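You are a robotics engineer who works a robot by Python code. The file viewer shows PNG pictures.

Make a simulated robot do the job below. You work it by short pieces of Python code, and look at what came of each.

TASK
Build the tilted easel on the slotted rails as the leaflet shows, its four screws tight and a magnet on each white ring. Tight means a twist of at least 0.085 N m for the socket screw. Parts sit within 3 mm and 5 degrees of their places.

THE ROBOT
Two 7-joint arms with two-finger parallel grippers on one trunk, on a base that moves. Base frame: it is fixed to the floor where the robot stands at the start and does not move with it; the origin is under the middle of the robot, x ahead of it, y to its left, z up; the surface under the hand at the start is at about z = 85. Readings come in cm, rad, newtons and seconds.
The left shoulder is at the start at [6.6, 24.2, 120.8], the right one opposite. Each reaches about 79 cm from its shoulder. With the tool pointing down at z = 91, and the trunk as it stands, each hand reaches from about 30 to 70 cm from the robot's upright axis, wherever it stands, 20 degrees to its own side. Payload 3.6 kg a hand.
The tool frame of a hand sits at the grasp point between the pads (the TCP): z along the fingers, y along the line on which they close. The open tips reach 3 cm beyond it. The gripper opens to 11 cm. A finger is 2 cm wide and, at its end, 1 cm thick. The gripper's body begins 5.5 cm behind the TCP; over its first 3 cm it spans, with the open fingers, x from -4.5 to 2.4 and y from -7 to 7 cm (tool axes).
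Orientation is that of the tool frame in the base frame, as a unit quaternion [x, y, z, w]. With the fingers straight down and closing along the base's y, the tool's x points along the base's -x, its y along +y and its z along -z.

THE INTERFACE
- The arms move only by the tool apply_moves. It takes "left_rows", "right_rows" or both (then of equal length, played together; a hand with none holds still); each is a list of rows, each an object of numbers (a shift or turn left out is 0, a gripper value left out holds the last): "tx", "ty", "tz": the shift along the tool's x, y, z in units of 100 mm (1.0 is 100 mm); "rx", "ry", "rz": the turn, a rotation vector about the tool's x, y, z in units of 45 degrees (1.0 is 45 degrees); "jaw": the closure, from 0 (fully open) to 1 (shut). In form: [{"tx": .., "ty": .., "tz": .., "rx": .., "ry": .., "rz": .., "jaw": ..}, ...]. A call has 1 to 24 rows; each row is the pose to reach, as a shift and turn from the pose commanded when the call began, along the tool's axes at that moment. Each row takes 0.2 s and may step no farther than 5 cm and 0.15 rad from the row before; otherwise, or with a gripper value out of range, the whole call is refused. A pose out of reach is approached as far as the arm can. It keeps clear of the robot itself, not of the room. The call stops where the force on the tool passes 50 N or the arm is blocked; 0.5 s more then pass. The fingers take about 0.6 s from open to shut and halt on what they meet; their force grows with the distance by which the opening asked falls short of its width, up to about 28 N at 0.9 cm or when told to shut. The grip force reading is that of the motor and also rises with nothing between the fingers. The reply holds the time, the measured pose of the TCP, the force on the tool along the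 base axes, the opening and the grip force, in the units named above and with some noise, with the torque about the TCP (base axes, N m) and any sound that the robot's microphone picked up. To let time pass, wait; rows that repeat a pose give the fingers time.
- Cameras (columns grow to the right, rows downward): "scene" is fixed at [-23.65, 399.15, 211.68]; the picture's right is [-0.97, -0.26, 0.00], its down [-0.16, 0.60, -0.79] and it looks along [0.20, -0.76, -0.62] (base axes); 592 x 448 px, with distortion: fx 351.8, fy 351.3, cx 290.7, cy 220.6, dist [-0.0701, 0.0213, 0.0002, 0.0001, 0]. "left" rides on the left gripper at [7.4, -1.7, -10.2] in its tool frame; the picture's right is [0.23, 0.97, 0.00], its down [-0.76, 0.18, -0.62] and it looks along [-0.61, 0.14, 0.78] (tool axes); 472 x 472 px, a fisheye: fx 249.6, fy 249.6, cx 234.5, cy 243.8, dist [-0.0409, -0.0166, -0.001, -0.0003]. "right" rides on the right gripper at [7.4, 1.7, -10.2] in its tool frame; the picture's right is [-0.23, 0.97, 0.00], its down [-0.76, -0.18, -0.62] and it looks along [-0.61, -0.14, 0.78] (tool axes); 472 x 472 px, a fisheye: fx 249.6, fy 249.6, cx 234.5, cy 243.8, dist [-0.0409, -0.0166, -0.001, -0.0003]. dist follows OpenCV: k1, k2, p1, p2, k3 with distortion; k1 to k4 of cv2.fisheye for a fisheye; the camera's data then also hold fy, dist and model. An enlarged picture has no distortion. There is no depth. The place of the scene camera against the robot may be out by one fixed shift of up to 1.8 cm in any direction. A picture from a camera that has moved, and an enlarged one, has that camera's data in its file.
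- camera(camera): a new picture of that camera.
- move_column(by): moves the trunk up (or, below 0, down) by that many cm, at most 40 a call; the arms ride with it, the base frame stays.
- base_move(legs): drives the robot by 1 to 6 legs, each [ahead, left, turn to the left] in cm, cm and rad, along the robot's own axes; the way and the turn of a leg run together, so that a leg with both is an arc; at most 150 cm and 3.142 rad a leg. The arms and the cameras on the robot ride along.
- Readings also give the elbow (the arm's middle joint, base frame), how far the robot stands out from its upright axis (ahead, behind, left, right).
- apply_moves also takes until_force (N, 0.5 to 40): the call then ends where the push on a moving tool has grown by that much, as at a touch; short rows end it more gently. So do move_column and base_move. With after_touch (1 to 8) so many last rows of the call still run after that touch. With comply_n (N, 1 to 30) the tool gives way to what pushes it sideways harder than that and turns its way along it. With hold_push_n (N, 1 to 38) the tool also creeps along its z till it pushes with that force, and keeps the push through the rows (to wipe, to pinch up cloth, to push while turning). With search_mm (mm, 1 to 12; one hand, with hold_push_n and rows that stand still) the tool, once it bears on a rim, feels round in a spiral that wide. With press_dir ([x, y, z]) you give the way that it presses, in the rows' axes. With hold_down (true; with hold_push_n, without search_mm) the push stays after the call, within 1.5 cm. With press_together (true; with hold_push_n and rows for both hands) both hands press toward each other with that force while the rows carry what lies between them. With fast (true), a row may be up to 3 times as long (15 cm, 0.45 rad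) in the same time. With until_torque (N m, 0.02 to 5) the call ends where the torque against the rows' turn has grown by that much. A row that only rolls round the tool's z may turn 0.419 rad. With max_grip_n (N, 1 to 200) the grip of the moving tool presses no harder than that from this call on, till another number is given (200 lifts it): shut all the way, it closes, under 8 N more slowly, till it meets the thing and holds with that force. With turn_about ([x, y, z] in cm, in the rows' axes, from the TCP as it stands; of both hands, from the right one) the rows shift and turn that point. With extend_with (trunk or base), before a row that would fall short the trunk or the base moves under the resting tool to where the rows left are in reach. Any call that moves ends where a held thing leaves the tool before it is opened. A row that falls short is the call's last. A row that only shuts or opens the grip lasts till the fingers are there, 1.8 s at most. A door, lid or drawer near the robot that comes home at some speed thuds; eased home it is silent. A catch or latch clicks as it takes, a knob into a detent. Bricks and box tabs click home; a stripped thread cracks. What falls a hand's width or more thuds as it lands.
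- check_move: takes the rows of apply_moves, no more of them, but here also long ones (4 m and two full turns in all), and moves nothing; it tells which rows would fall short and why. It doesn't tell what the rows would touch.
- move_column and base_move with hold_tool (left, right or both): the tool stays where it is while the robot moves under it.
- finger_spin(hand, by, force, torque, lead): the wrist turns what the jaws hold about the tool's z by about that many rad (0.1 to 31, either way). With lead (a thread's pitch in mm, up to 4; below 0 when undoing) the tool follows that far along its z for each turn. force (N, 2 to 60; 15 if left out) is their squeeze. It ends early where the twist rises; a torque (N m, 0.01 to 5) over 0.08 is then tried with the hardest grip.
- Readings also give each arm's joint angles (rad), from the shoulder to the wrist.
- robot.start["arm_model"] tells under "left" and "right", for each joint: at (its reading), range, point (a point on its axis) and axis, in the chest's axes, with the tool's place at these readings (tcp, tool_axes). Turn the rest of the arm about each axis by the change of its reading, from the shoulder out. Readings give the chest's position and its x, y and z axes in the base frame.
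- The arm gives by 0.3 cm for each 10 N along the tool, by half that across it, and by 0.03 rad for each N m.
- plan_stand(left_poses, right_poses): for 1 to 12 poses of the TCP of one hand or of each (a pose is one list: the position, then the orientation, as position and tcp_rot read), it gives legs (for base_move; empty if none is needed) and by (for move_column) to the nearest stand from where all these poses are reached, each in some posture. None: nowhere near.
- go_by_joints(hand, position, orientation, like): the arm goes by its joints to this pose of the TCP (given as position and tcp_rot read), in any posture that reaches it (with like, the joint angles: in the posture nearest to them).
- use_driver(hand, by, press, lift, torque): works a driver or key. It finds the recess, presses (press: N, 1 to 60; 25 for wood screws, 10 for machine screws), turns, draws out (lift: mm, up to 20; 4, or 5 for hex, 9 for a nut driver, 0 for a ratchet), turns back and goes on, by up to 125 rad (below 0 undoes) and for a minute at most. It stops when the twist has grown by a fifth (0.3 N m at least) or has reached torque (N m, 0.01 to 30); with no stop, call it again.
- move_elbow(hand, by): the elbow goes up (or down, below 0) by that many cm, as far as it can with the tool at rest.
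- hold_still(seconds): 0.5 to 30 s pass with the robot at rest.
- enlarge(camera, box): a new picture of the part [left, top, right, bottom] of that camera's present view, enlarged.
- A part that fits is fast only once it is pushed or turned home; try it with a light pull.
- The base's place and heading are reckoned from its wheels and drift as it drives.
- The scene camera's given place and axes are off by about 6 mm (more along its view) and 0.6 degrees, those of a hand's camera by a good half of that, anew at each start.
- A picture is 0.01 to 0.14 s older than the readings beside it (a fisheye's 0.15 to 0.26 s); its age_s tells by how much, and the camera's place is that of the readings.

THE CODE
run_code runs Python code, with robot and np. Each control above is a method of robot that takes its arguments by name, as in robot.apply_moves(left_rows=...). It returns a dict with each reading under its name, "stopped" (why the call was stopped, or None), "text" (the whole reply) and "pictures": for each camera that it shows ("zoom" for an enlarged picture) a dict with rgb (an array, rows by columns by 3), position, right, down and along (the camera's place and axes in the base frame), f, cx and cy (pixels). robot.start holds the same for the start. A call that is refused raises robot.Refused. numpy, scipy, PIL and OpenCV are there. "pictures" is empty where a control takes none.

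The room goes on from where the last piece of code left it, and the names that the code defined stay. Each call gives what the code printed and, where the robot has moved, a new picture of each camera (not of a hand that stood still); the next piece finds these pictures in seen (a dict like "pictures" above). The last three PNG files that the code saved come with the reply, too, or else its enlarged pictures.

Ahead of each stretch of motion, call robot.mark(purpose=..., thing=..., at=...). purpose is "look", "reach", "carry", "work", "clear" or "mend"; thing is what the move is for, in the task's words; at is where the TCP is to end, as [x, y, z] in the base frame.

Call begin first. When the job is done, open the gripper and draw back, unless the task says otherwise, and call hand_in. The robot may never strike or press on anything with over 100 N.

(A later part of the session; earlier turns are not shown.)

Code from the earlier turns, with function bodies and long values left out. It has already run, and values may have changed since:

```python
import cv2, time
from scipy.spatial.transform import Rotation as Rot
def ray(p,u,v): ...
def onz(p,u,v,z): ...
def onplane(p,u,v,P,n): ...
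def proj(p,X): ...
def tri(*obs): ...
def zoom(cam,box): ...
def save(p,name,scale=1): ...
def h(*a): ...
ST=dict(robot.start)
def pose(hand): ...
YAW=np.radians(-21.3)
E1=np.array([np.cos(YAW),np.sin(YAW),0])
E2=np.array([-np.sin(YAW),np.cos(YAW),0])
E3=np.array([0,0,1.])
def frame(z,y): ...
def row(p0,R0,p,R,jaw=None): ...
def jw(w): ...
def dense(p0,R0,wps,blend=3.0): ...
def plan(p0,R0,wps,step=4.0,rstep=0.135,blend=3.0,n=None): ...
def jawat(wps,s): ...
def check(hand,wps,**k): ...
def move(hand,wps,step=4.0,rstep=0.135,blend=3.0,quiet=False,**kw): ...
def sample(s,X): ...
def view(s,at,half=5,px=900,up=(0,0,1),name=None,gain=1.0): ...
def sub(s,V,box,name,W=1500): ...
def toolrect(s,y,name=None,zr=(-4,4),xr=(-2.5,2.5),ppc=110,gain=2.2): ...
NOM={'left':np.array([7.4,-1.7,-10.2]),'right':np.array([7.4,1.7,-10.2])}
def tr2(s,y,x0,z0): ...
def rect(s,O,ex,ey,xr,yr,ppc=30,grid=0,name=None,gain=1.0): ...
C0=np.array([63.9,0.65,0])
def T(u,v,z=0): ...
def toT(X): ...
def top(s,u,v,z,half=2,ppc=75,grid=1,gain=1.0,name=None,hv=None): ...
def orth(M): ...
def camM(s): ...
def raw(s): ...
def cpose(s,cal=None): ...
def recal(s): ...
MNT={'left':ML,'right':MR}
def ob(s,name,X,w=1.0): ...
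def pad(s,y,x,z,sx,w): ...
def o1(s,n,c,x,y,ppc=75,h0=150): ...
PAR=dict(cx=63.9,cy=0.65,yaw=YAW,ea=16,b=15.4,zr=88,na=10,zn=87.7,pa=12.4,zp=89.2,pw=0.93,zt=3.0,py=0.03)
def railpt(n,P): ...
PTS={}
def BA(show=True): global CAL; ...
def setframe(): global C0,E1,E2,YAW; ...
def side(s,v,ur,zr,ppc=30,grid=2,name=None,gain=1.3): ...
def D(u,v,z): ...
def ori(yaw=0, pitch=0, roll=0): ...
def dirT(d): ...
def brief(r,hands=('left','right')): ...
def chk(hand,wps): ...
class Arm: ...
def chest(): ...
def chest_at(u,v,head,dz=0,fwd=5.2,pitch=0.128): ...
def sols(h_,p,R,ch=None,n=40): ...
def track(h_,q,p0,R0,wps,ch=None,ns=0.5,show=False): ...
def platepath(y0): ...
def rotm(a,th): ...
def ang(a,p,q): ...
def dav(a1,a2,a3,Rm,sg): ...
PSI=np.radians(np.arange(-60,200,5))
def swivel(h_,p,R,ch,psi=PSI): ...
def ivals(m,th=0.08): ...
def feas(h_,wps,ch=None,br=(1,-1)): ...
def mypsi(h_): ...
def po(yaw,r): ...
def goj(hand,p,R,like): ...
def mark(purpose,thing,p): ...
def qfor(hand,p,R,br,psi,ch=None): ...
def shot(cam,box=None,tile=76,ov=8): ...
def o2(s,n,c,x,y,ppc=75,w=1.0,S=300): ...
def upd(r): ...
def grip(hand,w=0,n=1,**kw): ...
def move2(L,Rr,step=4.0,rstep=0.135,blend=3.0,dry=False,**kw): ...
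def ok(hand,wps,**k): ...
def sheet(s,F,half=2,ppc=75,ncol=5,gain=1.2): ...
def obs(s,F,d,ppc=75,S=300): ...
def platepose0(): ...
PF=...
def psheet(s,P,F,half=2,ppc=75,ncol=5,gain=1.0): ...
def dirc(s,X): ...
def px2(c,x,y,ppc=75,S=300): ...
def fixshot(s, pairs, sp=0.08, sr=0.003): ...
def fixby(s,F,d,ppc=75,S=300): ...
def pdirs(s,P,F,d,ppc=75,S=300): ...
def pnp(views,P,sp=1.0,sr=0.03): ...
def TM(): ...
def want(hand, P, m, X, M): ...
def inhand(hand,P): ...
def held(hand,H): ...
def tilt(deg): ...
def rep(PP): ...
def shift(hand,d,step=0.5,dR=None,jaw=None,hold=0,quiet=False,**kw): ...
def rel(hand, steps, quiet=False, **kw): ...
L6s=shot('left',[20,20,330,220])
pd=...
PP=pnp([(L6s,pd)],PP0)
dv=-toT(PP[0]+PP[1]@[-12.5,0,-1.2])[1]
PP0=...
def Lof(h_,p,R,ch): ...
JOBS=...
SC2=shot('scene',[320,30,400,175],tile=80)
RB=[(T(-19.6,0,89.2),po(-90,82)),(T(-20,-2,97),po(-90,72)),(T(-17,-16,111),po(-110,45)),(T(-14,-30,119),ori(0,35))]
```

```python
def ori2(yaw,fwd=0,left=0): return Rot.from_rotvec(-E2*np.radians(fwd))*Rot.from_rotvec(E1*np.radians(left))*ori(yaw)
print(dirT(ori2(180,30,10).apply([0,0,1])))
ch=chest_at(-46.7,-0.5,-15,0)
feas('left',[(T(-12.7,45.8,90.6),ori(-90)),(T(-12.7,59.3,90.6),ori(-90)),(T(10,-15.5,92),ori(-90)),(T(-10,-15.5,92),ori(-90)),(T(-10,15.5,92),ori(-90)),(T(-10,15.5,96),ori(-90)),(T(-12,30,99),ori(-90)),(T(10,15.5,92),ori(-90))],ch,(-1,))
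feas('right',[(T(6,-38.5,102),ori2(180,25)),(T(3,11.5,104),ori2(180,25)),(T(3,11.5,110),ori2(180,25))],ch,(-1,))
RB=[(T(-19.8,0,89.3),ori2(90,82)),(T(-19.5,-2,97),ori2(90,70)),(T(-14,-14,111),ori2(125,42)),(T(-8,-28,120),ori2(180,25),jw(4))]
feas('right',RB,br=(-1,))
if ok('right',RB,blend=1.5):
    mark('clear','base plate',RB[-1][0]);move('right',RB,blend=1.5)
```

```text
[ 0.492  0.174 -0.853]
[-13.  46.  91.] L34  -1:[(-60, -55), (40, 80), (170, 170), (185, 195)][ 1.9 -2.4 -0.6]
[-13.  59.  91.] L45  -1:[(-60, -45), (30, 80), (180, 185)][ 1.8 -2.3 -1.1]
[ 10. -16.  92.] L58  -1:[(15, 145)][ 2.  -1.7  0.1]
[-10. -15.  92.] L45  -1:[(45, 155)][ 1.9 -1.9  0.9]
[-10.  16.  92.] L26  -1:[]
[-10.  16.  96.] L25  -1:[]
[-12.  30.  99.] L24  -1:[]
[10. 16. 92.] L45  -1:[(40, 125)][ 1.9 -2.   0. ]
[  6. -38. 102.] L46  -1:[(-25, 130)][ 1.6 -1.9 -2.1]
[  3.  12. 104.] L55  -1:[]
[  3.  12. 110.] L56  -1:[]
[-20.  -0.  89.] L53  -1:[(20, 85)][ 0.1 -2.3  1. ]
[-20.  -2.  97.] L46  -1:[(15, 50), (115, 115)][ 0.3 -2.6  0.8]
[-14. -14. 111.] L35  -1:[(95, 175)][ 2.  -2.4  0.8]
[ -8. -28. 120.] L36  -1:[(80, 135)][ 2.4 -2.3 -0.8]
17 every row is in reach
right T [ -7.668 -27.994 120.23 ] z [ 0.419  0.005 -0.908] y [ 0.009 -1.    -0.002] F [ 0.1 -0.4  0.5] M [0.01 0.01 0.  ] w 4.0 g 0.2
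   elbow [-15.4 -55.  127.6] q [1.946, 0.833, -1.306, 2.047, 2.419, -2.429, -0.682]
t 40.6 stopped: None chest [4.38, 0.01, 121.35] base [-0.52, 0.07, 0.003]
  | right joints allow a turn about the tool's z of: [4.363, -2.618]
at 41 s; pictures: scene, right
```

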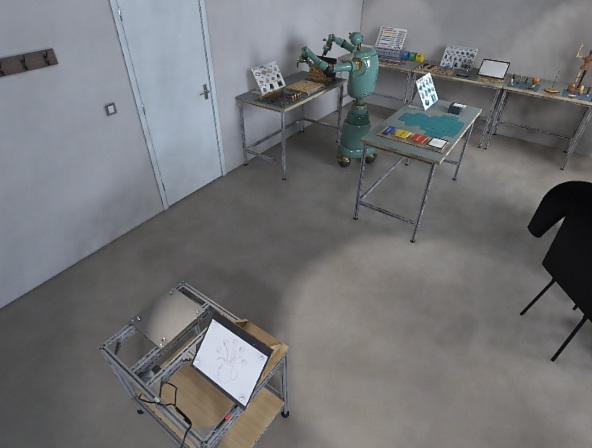

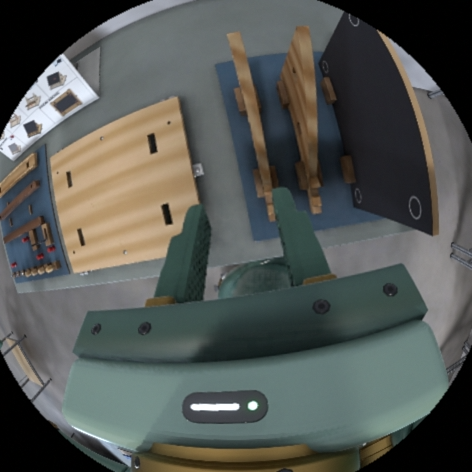

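```python
R6s=shot('right',[0,0,400,290])
def table(h_,p,R,ch,br=-1):
    r,L=swivel(h_,p,R,ch,np.radians(np.arange(0,190,20)))
    for k,q in enumerate(r[br][0]): print(k*20,q.round(2),round(r[br][1][k],2))
table('left',T(-10,15.5,92),ori(-90),ch)
def wid(h_,p,R,ch):
    r,L=swivel(h_,p,R,ch)
    if not r or -1 not in r: return 0,L
    m=r[-1][1];sel=(PSI>0)&(PSI<np.radians(165));return 5*int((m[sel]>0.1).sum()),L
SJ=[T(-12.7,45.8,90.6),T(-12.7,59.3,90.6),T(-12,30,97),T(-10,15.5,93),T(10,15.5,93),T(-10,-15.5,93),T(10,-15.5,93)]
for st in[(-46.7,-0.5,-15,10),(-44,-8,-5,0),(-44,-8,-5,8),(-43,-5,0,0),(-43,-5,0,8),(-47,-8,-15,0),(-47,-8,-15,8),(-50,0,-10,0),(-50,0,-10,8),(-52,5,-10,5)]:
    ch=chest_at(*st,fwd=5.2-0.2*st[3],pitch=0.128-0.006*st[3]);print('%-22s'%str(st),' '.join('%3d/%2.0f'%wid('left',p,ori(-90),ch) for p in SJ))
```

```text
0 [ 0.18  0.01  0.03  2.44  1.58 -3.14  0.25] -1.0
20 [ 0.2   0.32 -0.12  2.44  2.07 -3.14  0.78] -1.0
40 [ 0.27  0.63 -0.3   2.44  2.41 -3.14  1.11] -1.0
60 [ 0.46  0.92 -0.59  2.44  2.01 -2.49  0.75] 0.07
80 [ 0.92  1.13 -1.13  2.44  1.81 -1.99  0.58] 0.07
100 [ 1.68  1.14 -1.97  2.44  1.7  -1.56  0.51] 0.07
120 [ 2.16  0.93 -2.54  2.44  1.6  -1.16  0.48] 0.03
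140 [ 2.36  0.64 -2.83  2.44  1.48 -0.78  0.49] -0.26
160 [ 2.44  0.34 -3.01  2.44  1.27 -0.4   0.62] -0.45
180 [ 2.45  0.02  3.12  2.44 -0.   -0.14  1.87] -0.55
(-46.7, -0.5, -15, 10) 100/40 105/49  65/29  95/32 130/50 140/49   0/62
(-44, -8, -5, 0)        55/39  80/50  30/27   0/26  90/46 105/41 130/55
(-44, -8, -5, 8)       100/43 120/53  55/31  90/31 130/49 125/44 120/58
(-43, -5, 0, 0)         55/37  70/48   0/27  70/28 100/47  90/44  35/58
(-43, -5, 0, 8)        105/41 120/51  65/30  95/32 135/50 115/47   0/61
(-47, -8, -15, 0)       45/40  80/52  25/28   0/25  85/45 105/39 140/53
(-47, -8, -15, 8)       95/44 105/54  45/31  80/30 125/48 115/42 140/57
(-50, 0, -10, 0)        50/37  65/46  40/28  70/31 105/50 110/48   0/62
(-50, 0, -10, 8)       100/41 110/50  65/32  95/35 135/54 120/52   0/65
(-52, 5, -10, 5)        80/38  95/46  65/31  90/37 135/55  65/55   0/69
at 41 s; pictures: 352_zoom.png, 353_zoom.png, 354_zoom.png
```

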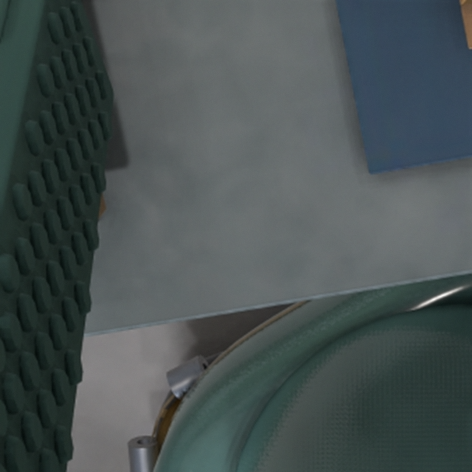

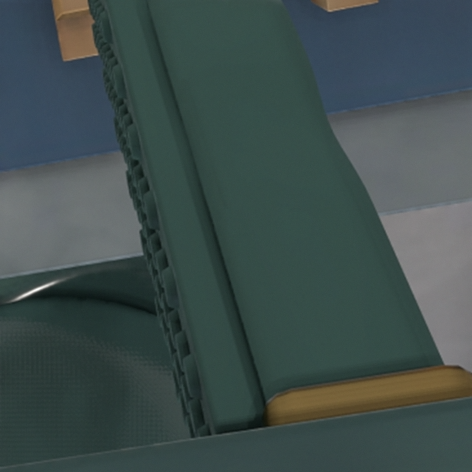

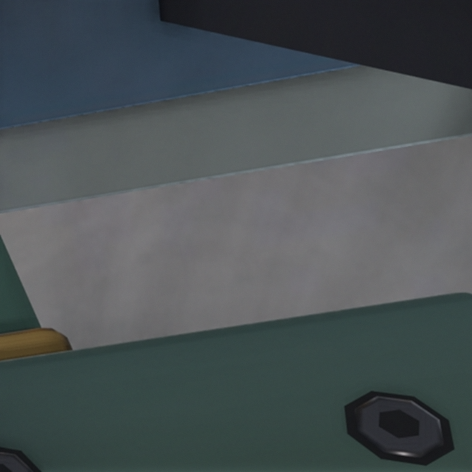

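```python
def baseT():
    x,y,h_=ST['robot x, y, heading'];q=toT([x,y,0]);return q[0],q[1],np.degrees(h_-YAW)
def leg(u,v,head):
    u0,v0,h0=baseT();a=np.radians(h0);d=np.array([u-u0,v-v0]);d=np.array([[np.cos(a),np.sin(a)],[-np.sin(a),np.cos(a)]])@d;th=np.radians(head-h0)
    if abs(th)>1e-6: d=np.linalg.solve(np.array([[np.sin(th),np.cos(th)-1],[1-np.cos(th),np.sin(th)]])/th,d)
    return [float(d[0]),float(d[1]),float(th)]
ch=chest_at(-44.5,-8.5,-8,7,fwd=3.8,pitch=0.086);print(' '.join('%3d/%2.0f'%wid('left',p,ori(-90),ch) for p in SJ))
lg=leg(-44.5,-8.5,-8);print(lg)
mark('reach','screw',T(-12.7,45.8,96))
r=upd(robot.move_column(by=7));r=upd(robot.base_move(legs=[lg]));brief(r);print(baseT())
```

```text
95/43 110/53  50/30  80/30 130/48 120/42 135/57
[16.935567608274724, 13.612930640229996, -0.5236948813004781]
left T [ 18.729  14.696 127.1  ] z [ 0.154 -0.552 -0.82 ] y [ 0.962  0.272 -0.002] F [ 0.8 -0.4 -1. ] M [ 0.01  0.   -0.01] w 11.01 g 0.0
   elbow [ -9.3  30.8 128.7] q [1.602, 0.752, -0.894, 1.08, 2.421, -2.121, -0.056]
right T [ -0.714 -37.122 127.   ] z [ 0.367 -0.203 -0.908] y [-0.483 -0.876  0.   ] F [0.8 0.4 0. ] M [ 0.02 -0.   -0.01] w 4.0 g 0.2
   elbow [-23.4 -56.7 137.6] q [2.068, 0.826, -1.536, 1.981, 2.297, -2.178, -0.887]
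t 45.1 stopped: None chest [22.34, 6.87, 128.11] base [20.05, 8.15, -0.515]
(np.float64(-43.387643770788706), np.float64(-8.748086780209688), np.float64(-7.673707336654628))
at 45 s; pictures: scene, right, left
```

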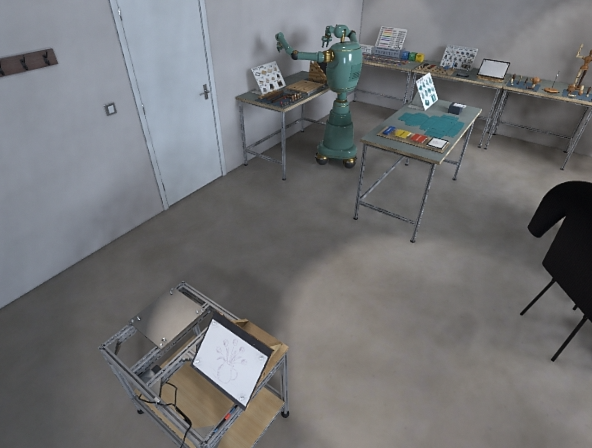

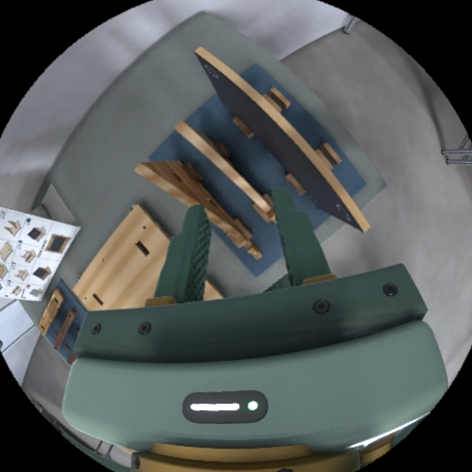

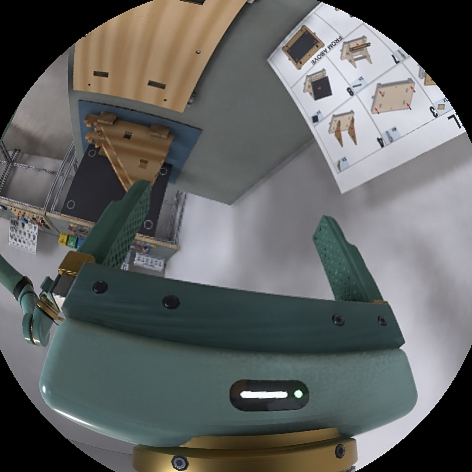

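```python
ZP=89.25
PLF=[(n,u,v,ZP) for n,u,v in PF[:9]]+[('hN',-12.5,0,ZP)]
L8s=shot('left',[50,0,250,240]);R7s=shot('right',[40,30,400,320])
save(sheet(L8s,PLF,gain=1.0),'a.png')
RF=[f for f in PLF if f[0] in('hF','sFL','sFR','cFL','cFR')]+[('bdA',18.6,-47.0,111.83),('bdN',-12.4,-47.0,111.83),('mat1',-15.97,-60.07,85.75),('mat3',21.97,-60.07,85.75),('ckA',13.03,-37.83,108.86)]
save(sheet(R7s,RF,gain=1.0),'b.png')
```

```text
at 45 s; pictures: a.png, b.png
```

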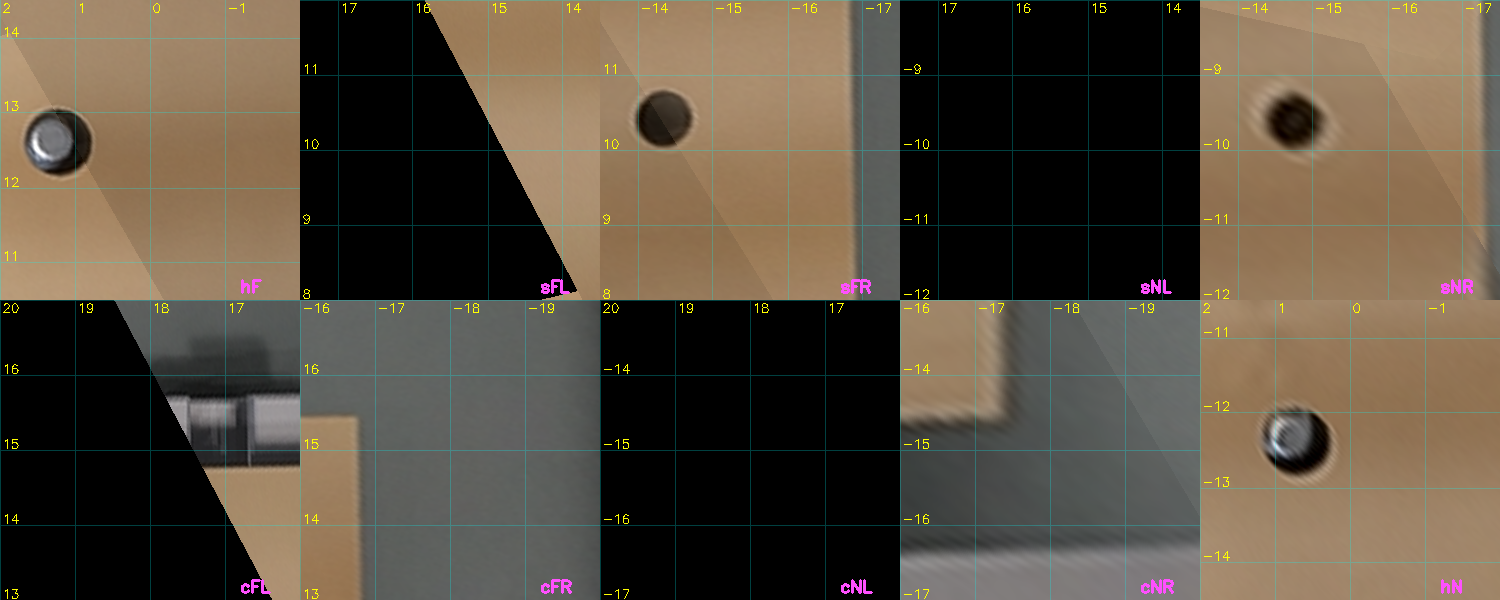

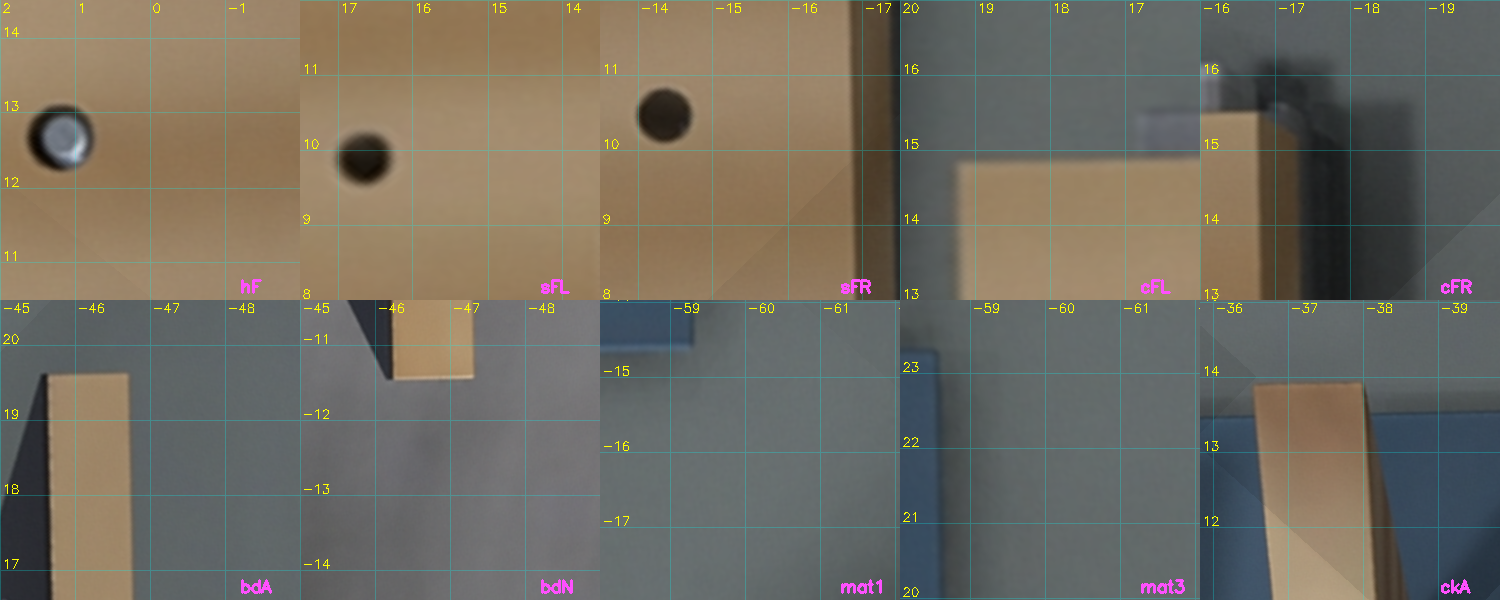

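```python
def register(views):
    global C0,YAW,E1,E2
    A=[];B=[]
    for s,F,d in views:
        for n,u,v,z in F:
            if n in d: A.append([u,v]);B.append(T(*px2((u,v),*d[n][:2]),z)[:2])
    A=np.array(A);B=np.array(B);a=A-A.mean(0);b=B-B.mean(0);th=np.arctan2((a[:,0]*b[:,1]-a[:,1]*b[:,0]).sum(),(a*b).sum());Rm=np.array([[np.cos(th),-np.sin(th)],[np.sin(th),np.cos(th)]])
    c=B.mean(0)-Rm@A.mean(0);print('dyaw',np.degrees(th-YAW),'dc',c-C0[:2],'res',np.linalg.norm(A@Rm.T+c-B,axis=1).round(2))
    C0=np.array([c[0],c[1],0]);YAW=th;E1=np.array([np.cos(YAW),np.sin(YAW),0]);E2=np.array([-np.sin(YAW),np.cos(YAW),0])
KN={n:toT(PTS[n]) for n in PTS}
for n in sorted(KN):
    if n[0] in 'mps' or n[:2]=='bf': print(n,KN[n])
register([(L8s,PLF,dict(hF=(58,142),sFR=(664,118),sNR=(1295,120),cFR=(359,417),hN=(1297,440))),(R7s,RF,dict(hF=(61,138),sFL=(365,158),sFR=(664,115),cFL=(958,162),cFR=(1258,112),bdA=(42,374),bdN=(386,379),mat1=(694,348),mat3=(937,350),ckA=(1254,384)))])
print(baseT())
s1=KN['s1'];W=[(T(2,36,112),ori2(-90,5,-10),jw(2.4)),(T(s1[0]+2,s1[1]-0.5,99),ori(-90)),(T(s1[0],s1[1],93.5),ori(-90))]
if ok('left',W):
    mark('reach','screw',T(s1[0],s1[1],90.9));move('left',W)
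```

```text
bf1 [-11.821  44.982  87.064]
bf2 [-11.825  49.445  87.064]
bf3 [-11.814  53.895  87.064]
bf4 [-11.818  58.352  87.064]
m1 [-9.04  55.854 88.241]
m2 [-2.625 41.113 88.241]
m3 [-8.979 34.684 88.241]
m4 [-7.926 27.503 88.241]
mat1 [-15.989 -60.091  85.702]
mat2 [ 21.948 -26.11   85.698]
p1 [-12.678  27.524  91.158]
p2 [-12.681  32.026  91.158]
p3 [-12.673  36.473  91.158]
p4 [-12.665  40.92   91.158]
s1 [-12.737  45.842  88.4  ]
s2 [-12.742  50.298  88.4  ]
s3 [-12.733  54.764  88.4  ]
s4 [-12.705  59.254  88.4  ]
dyaw 1.0885038933534916 dc [0.503 0.859] res [0.04 0.03 0.08 0.08 0.04 0.04 0.06 0.04 0.05 0.05 0.1  0.14 0.09 0.11 0.04]
(np.float64(-43.71185780263744), np.float64(-8.903805062201622), np.float64(-8.76221123000812))
16 every row is in reach
left T [-12.869  45.573  93.48 ] z [-0.    -0.007 -1.   ] y [ 1.    -0.002 -0.   ] F [ 0.3  0.4 -0.5] M [ 0.02 -0.02  0.02] w 2.38 g 0.1
   elbow [-34.3  45.4 132. ] q [0.824, 1.829, -1.487, 1.808, 1.876, -0.965, -1.204]
t 48.8 stopped: None chest [22.4, 6.84, 128.08] base [20.04, 8.15, -0.515]
  | left joints allow a turn about the tool's z of: [1.745, -4.189]
at 49 s; pictures: scene, left
```

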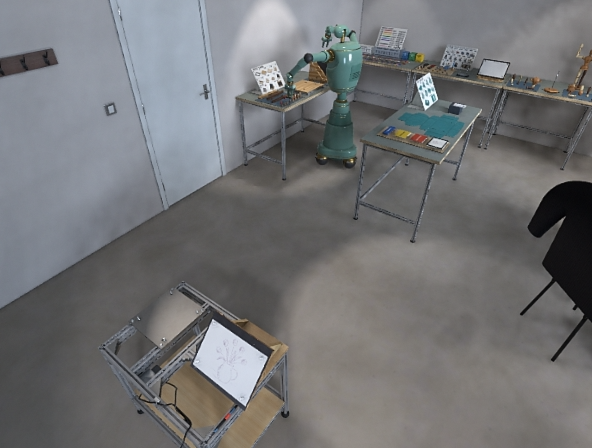

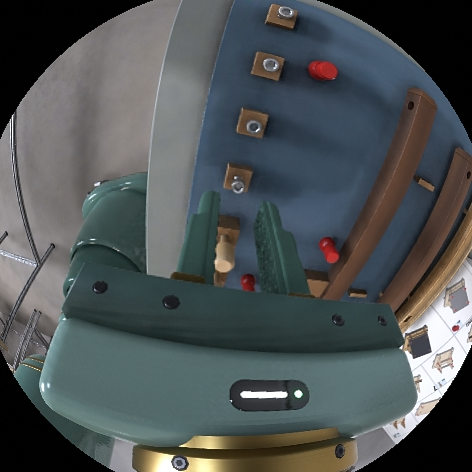

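```python
def toolc(s):
    p,M=raw(s);Rm=M@MNT[s['cam']].T;return p-Rm@NOM[s['cam']],Rot.from_matrix(Rm)
L9s=shot('left',[190,0,470,290]);L9s['tcp']=toolc(L9s);print(toT(L9s['tcp'][0]))
SF=[('s%d'%i,*KN['s%d'%i]) for i in(1,2,3,4)]
save(sheet(L9s,SF,1.5,140,4,1.0),'a.png')
w=ST['left_grip_width']
vv=view(L9s,L9s['tcp'][0]+L9s['tcp'][1].apply([0,0,3.6]),2.6,1000,up=E2,gain=1.5)
im=vv['rgb'].copy()
for sx in(-1,1):
    for sy in(-1,1):
        q=proj(vv,L9s['tcp'][0]+L9s['tcp'][1].apply([sx*PAR['pw'],sy*(w/2+PAR['py']),PAR['zt']]));cv2.drawMarker(im,(int(q[0]),int(q[1])),(255,0,0),0,14,1)
save(im,'b.png')
side(L9s,0,(0,1),(0,1));rect(L9s,T(0,KN['s1'][1],0),E1,E3,(-14.7,-10.7),(89.5,85),200,0.5,'c.png');
```

```text
[-12.752  45.542  93.388]
at 49 s; pictures: a.png, b.png, c.png
```

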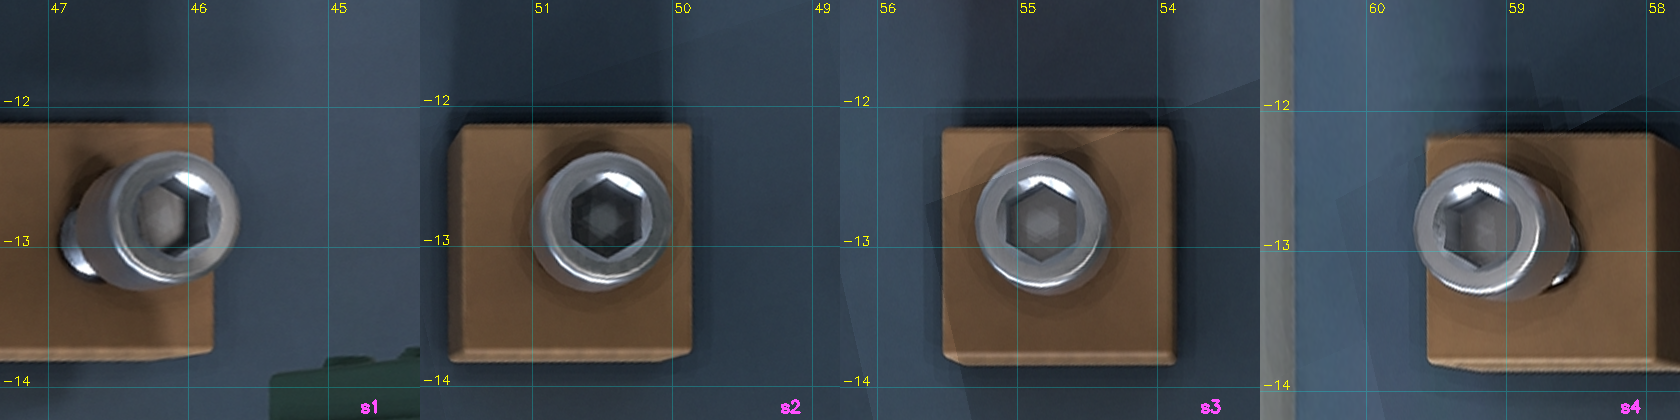

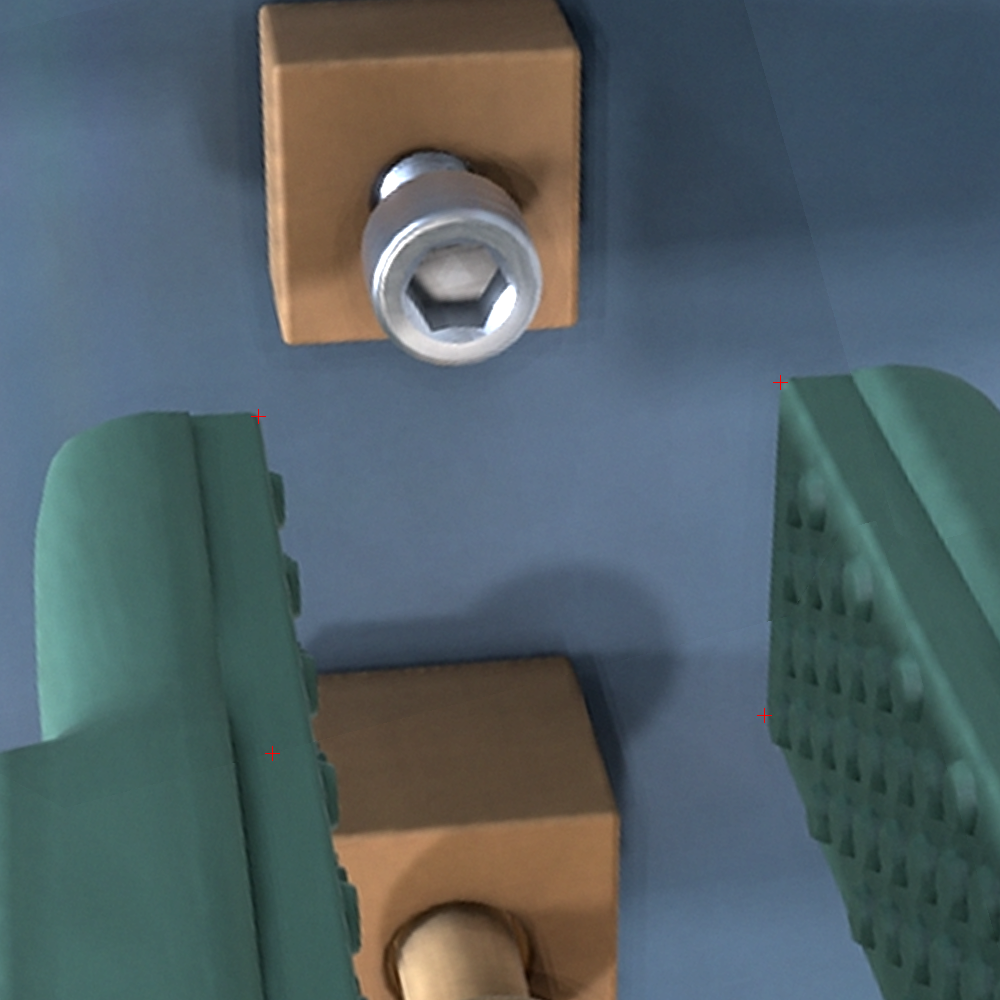

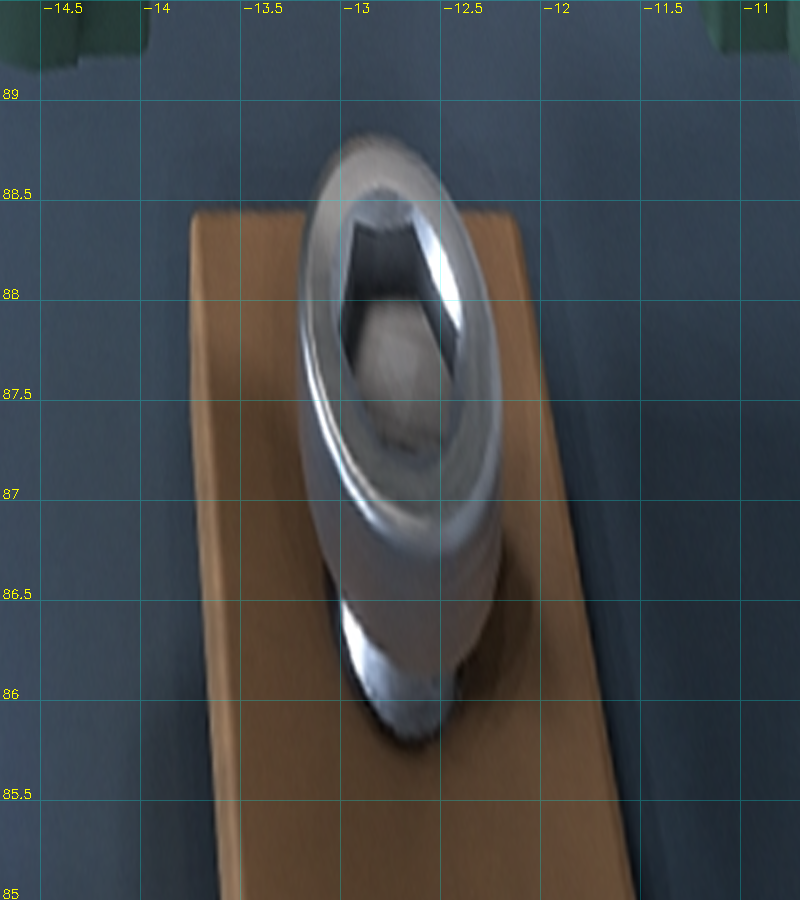

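```python
def seenpt(s,c,x,y,ppc,S): return T(*px2(c,x,y,ppc,S),c[2])
def toz(s,X,z): o_=s['position'];return o_+(X-o_)*(z-o_[2])/(X[2]-o_[2])
P4=[seenpt(L9s,f[1:],*q,140,420) for f,q in zip(SF,[(172,214),(606,215),(1041,219),(1478,227)])]
k=13.5/np.linalg.norm(P4[3]-P4[0]);zh=L9s['position'][2]-(L9s['position'][2]-88.4)*k;print('head top',zh,k)
SH=[toT(toz(L9s,X,zh)) for X in P4];print(np.array(SH))
ZT=PAR['zt']
tp,tR=L9s['tcp'];tgt=T(*SH[0])+E3*(ZT-0.5);d=tgt-tp;print(dirT(d),dirT(tR.apply([0,0,1])))
dR=(ori(-90)*tR.inv()).as_rotvec();print(np.degrees(dR))
mark('reach','screw',tgt)
r=rel('left',[(d*[0.6,0.6,0.2],dR*0.6),(d*[1,1,0.5],dR),(d*[1,1,0.8],dR,jw(2.0)),(d,dR)],until_force=6)
def closeup(hand,zc=3.0,half=2.0,name='a.png',gain=1.5,xc=0):
    b=robot.camera(camera=hand)['pictures'][hand];b=dict(b);b['cam']=hand;raw(b);recal(b);p,R=toolc(b);c=proj(b,p+R.apply([xc,0,zc]))
    s=shot(hand,[c[0]-half*22,c[1]-half*22,c[0]+half*22,c[1]+half*22],tile=76);s['tcp']=(p,R)
    v_=view(s,p+R.apply([xc,0,zc]),half,900,up=R.apply([0,0,-1]),gain=gain);s['v']=v_
    if name: save(v_,name)
    return s
def drawcyl(v_,c,ax,r,col=(255,0,0),im=None):
    im=v_['rgb'].copy() if im is None else im;ax=np.array(ax,float);a=np.cross(ax,[0.3,0.5,0.81]);a/=np.linalg.norm(a);b=np.cross(ax,a);t=np.linspace(0,2*np.pi,40)
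    cv2.polylines(im,[(proj(v_,c+r*(np.cos(t)[:,None]*a+np.sin(t)[:,None]*b))*16).astype(np.int32)],True,col,1,cv2.LINE_AA,4);return im
s=closeup('left',name=None);p,R=s['tcp'];print(toT(p))
im=drawcyl(s['v'],p+R.apply([0,0,ZT-0.5]),E3,0.5);im=drawcyl(s['v'],p+R.apply([0,0,ZT+0.1]),E3,0.5,(0,255,0),im);save(im,'a.png')
```

```text
head top 87.9067565783232 1.0318547465680168
[[-12.701  45.884  87.907]
 [-12.713  50.378  87.907]
 [-12.734  54.876  87.907]
 [-12.763  59.384  87.907]]
[ 0.051  0.342 -3.145] [ 0.    -0.005 -1.   ]
[ 0.277 -0.077  0.053]
left T [-12.686  45.995  90.34 ] z [ 0.     0.007 -1.   ] y [ 1.    -0.003  0.   ] F [ 0.5 -0.1 -0.7] M [-0.01 -0.    0.03] w 1.96 g 0.0
   elbow [-32.8  45.4 130.4] q [0.794, 1.756, -1.529, 1.738, 1.822, -0.885, -1.215]
t 51.0 stopped: None chest [22.41, 6.84, 128.08] base [20.04, 8.15, -0.515]
  | left joints allow a turn about the tool's z of: [1.745, -4.189]
[-12.654  46.053  90.25 ]
at 51 s; pictures: scene, left, a.png
```

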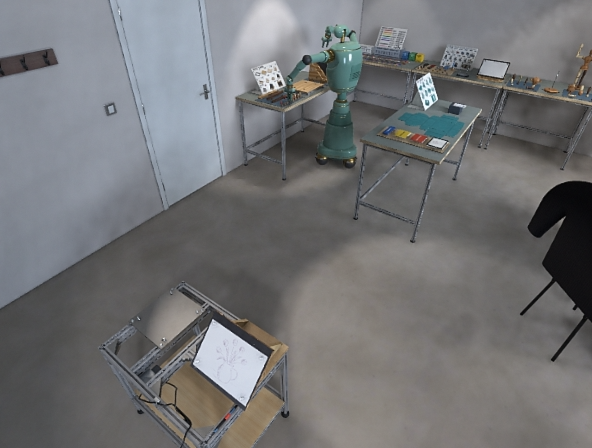

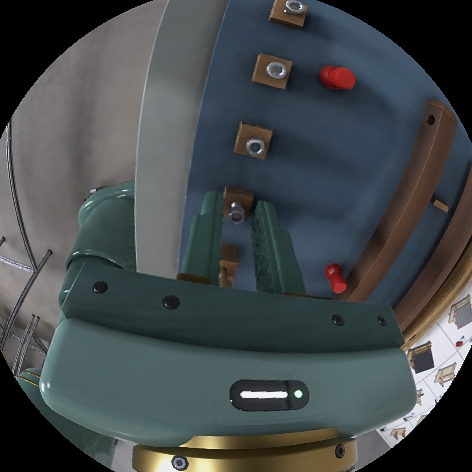

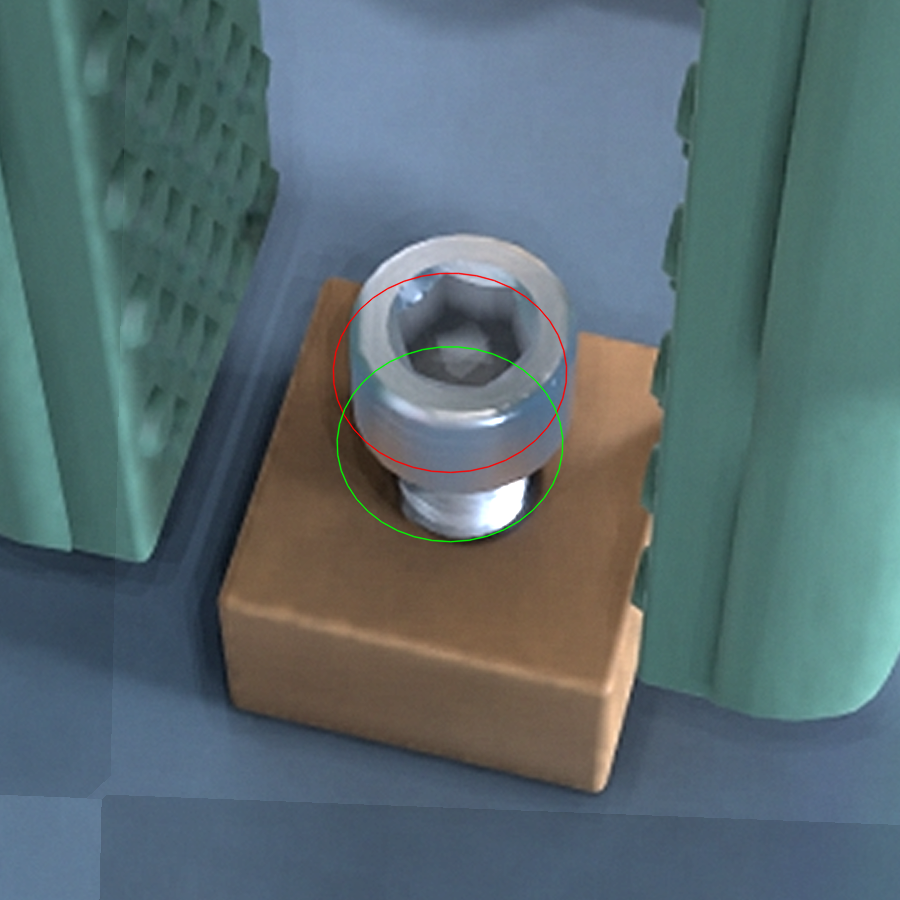

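```python
L10=shot('left',[200,0,340,250]);L10['tcp']=toolc(L10)
SF=[('s%d'%(i+1),SH[i][0],SH[i][1],87.9) for i in range(4)]
save(sheet(L10,SF,1.5,140,4,1.0),'a.png')
```

```text
at 51 s; pictures: a.png
```

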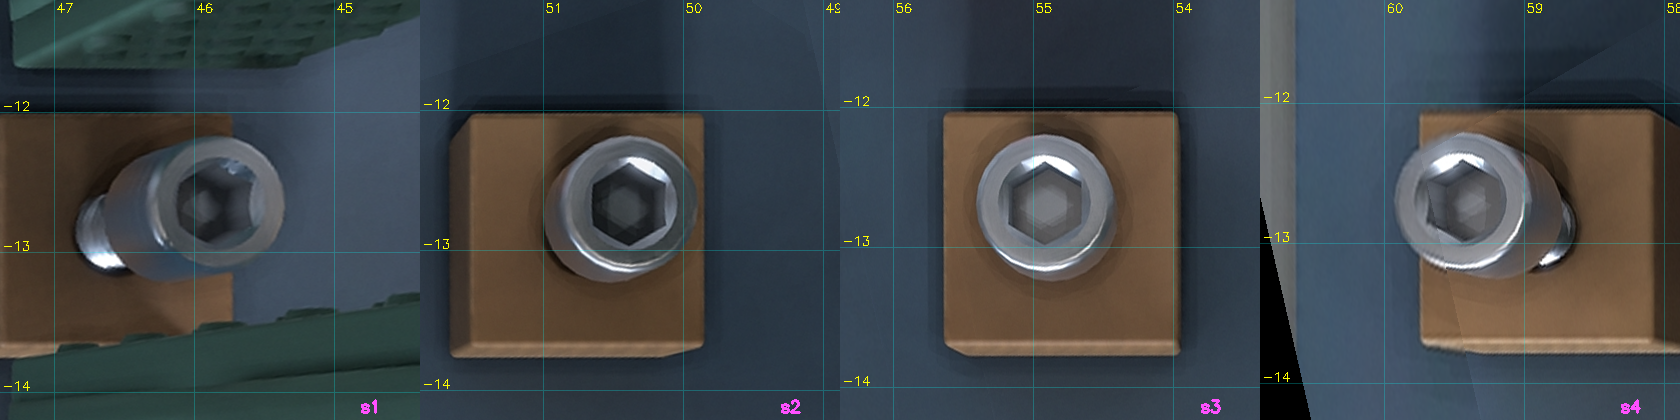

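```python
mark('reach','screw',pose('left')[0]+D(0,-0.17,0.12))
d=D(0,-0.17,0.12)
r=rel('left',[(d,None,jw(1.6)),(d,None,1.0),(d,None,1.0)])
s=closeup('left',name=None);p,R=s['tcp'];print(toT(p))
im=drawcyl(s['v'],p+R.apply([0,0,ZT-0.5]),E3,0.5);im=drawcyl(s['v'],p+R.apply([0,0,ZT+0.1]),E3,0.5,(0,255,0),im);save(im,'a.png')
```

```text
left T [-12.641  45.905  90.3  ] z [ 0.     0.007 -1.   ] y [ 1.    -0.003  0.   ] F [-1.4  0.6  0.5] M [0.03 0.02 0.  ] w 0.92 g 28.0
   elbow [-32.8  45.4 130.4] q [0.794, 1.758, -1.525, 1.744, 1.817, -0.89, -1.204]
t 51.9 stopped: None chest [22.41, 6.85, 128.08] base [20.04, 8.15, -0.515]
  | left joints allow a turn about the tool's z of: [1.745, -4.189]
[-12.606  45.936  90.324]
at 52 s; pictures: scene, left, a.png
```

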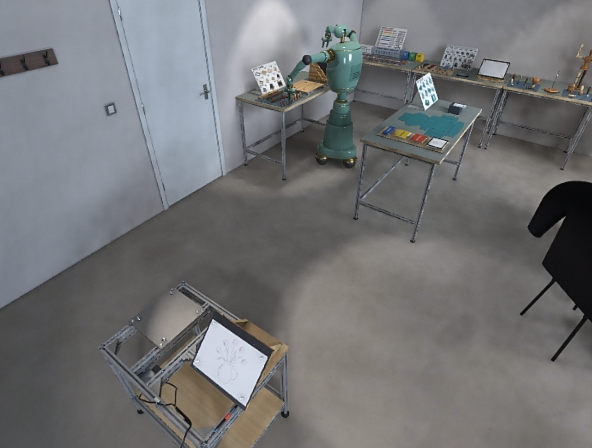

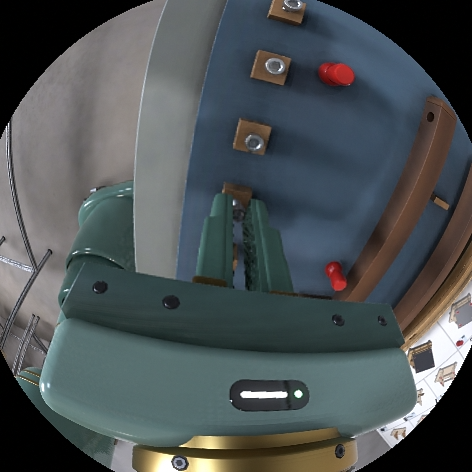

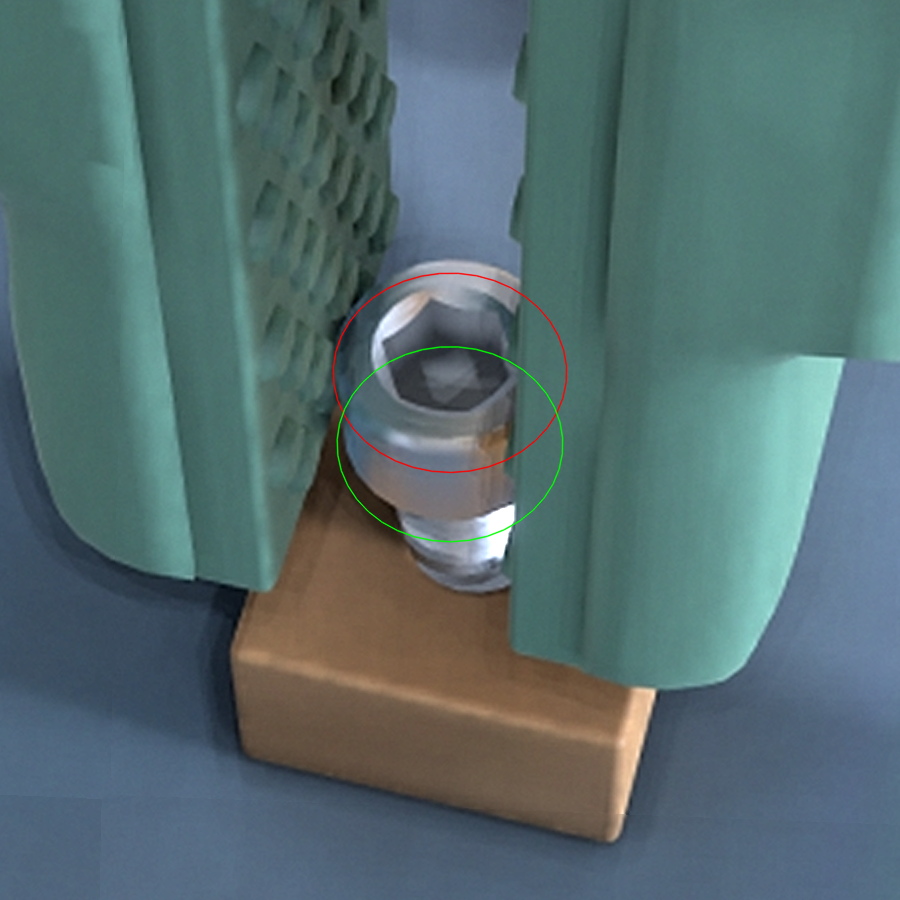

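```python
p0,_=pose('left');q0_=toT(p0)
W=[(T(q0_[0],q0_[1],94.5),ori(-90)),(T(-11,42,98),ori(-90)),(T(-9,28,98),ori(-90)),(T(-10,16.5,97),ori(-90)),(T(-10,15.5,95.2),ori(-90))]
if ok('left',W,step=3,blend=1.5):
    mark('carry','screw',T(-10,15.5,93));move('left',W,step=3,blend=1.5)
    s=closeup('left',4.4,2.6,name=None);p,R=s['tcp'];print(toT(p))
    im=drawcyl(s['v'],p+R.apply([0,0,ZT-0.55]),E3,0.5);im=drawcyl(s['v'],p+R.apply([0,0,ZT+0.05+1.8]),E3,0.3,(0,255,0),im);im=drawcyl(s['v'],T(-10,15.5,ZP),E3,0.36,(0,255,255),im);save(im,'a.png')
```

```text
14 every row is in reach
left T [-10.024  15.704  95.42 ] z [-0.001 -0.002 -1.   ] y [ 1.     0.008 -0.001] F [ 0.3 -0.1  0. ] M [-0.   -0.04  0.01] w 0.92 g 27.6
   elbow [-22.2  41.4 119.7] q [0.866, 1.257, -1.248, 2.337, 1.632, -1.709, 0.178]
t 55.2 stopped: None chest [22.4, 6.84, 128.1] base [20.04, 8.15, -0.515]
  | left joints allow a turn about the tool's z of: [3.142, -2.793]
[-10.025  15.708  95.506]
at 55 s; pictures: scene, left, a.png
```

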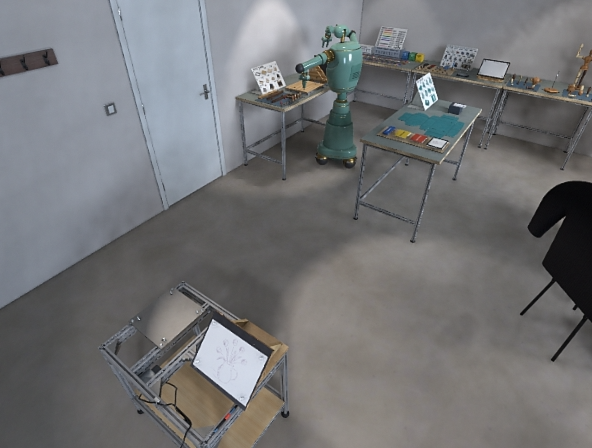

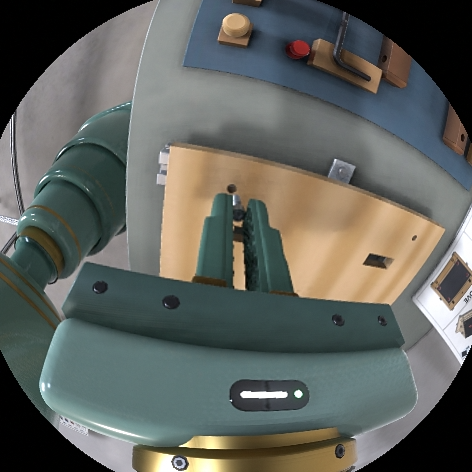

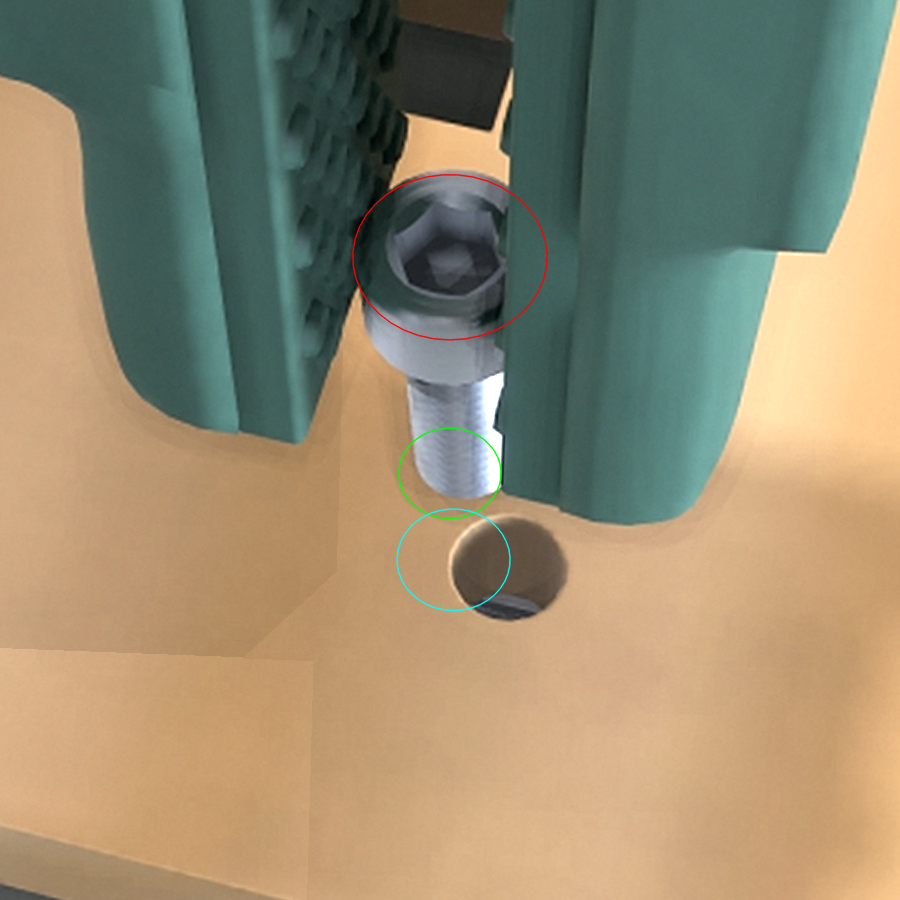

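```python
def findcirc(s,O_,ex,ey,r,half=1.2,ppc=100,sign=1,arc=None):
    im=rect(s,O_,ex,ey,(-half-r-.2,half+r+.2),(-half-r-.2,half+r+.2),ppc).astype(np.float32)
    g=cv2.GaussianBlur(im.mean(2),(0,0),1.2);gx=cv2.Sobel(g,cv2.CV_32F,1,0)/8;gy=cv2.Sobel(g,cv2.CV_32F,0,1)/8;m=np.hypot(gx,gy)+1e-6;k=np.sqrt(m)/m;gx*=k;gy*=k
    n=int(r*ppc+5);Y,X=np.mgrid[-n:n+1,-n:n+1].astype(np.float32);rr=np.hypot(X,Y)+1e-6;wt=np.exp(-((rr-r*ppc)/1.8)**2/2)
    if sign: sc=sign*(cv2.filter2D(gx,-1,wt*X/rr)+cv2.filter2D(gy,-1,wt*Y/rr))
    else: sc=cv2.filter2D(gx*gx,-1,wt*X*X/rr**2)+cv2.filter2D(gy*gy,-1,wt*Y*Y/rr**2)+2*cv2.filter2D(gx*gy,-1,wt*X*Y/rr**2)
    sc[:n]=sc[-n:]=-1e9;sc[:,:n]=sc[:,-n:]=-1e9;y,x=np.unravel_index(sc.argmax(),sc.shape)
    dbg=im.astype(np.uint8).copy();cv2.circle(dbg,(int(x),int(y)),int(r*ppc),(255,0,0),1,cv2.LINE_AA)
    return O_+ex*(x/ppc-half-r-.2)+ey*(y/ppc-half-r-.2),dbg
L11=shot('left',[150,120,460,290]);L11['tcp']=toolc(L11)
F=[f for f in PLF if f[0] in('sNL','sFL','cNL','cFL')]+[('slFa',9,12.3,ZP),('slFb',5,12.3,ZP)]
save(sheet(L11,F,ncol=6,gain=1.0),'a.png')
X,dbg=findcirc(L11,T(-10,15.5,ZP),-E2,-E1,0.36,0.6);print(toT(X));save(dbg,'b.png',2)
```

```text
[-10.37  15.48  89.25]
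at 55 s; pictures: a.png, b.png
```

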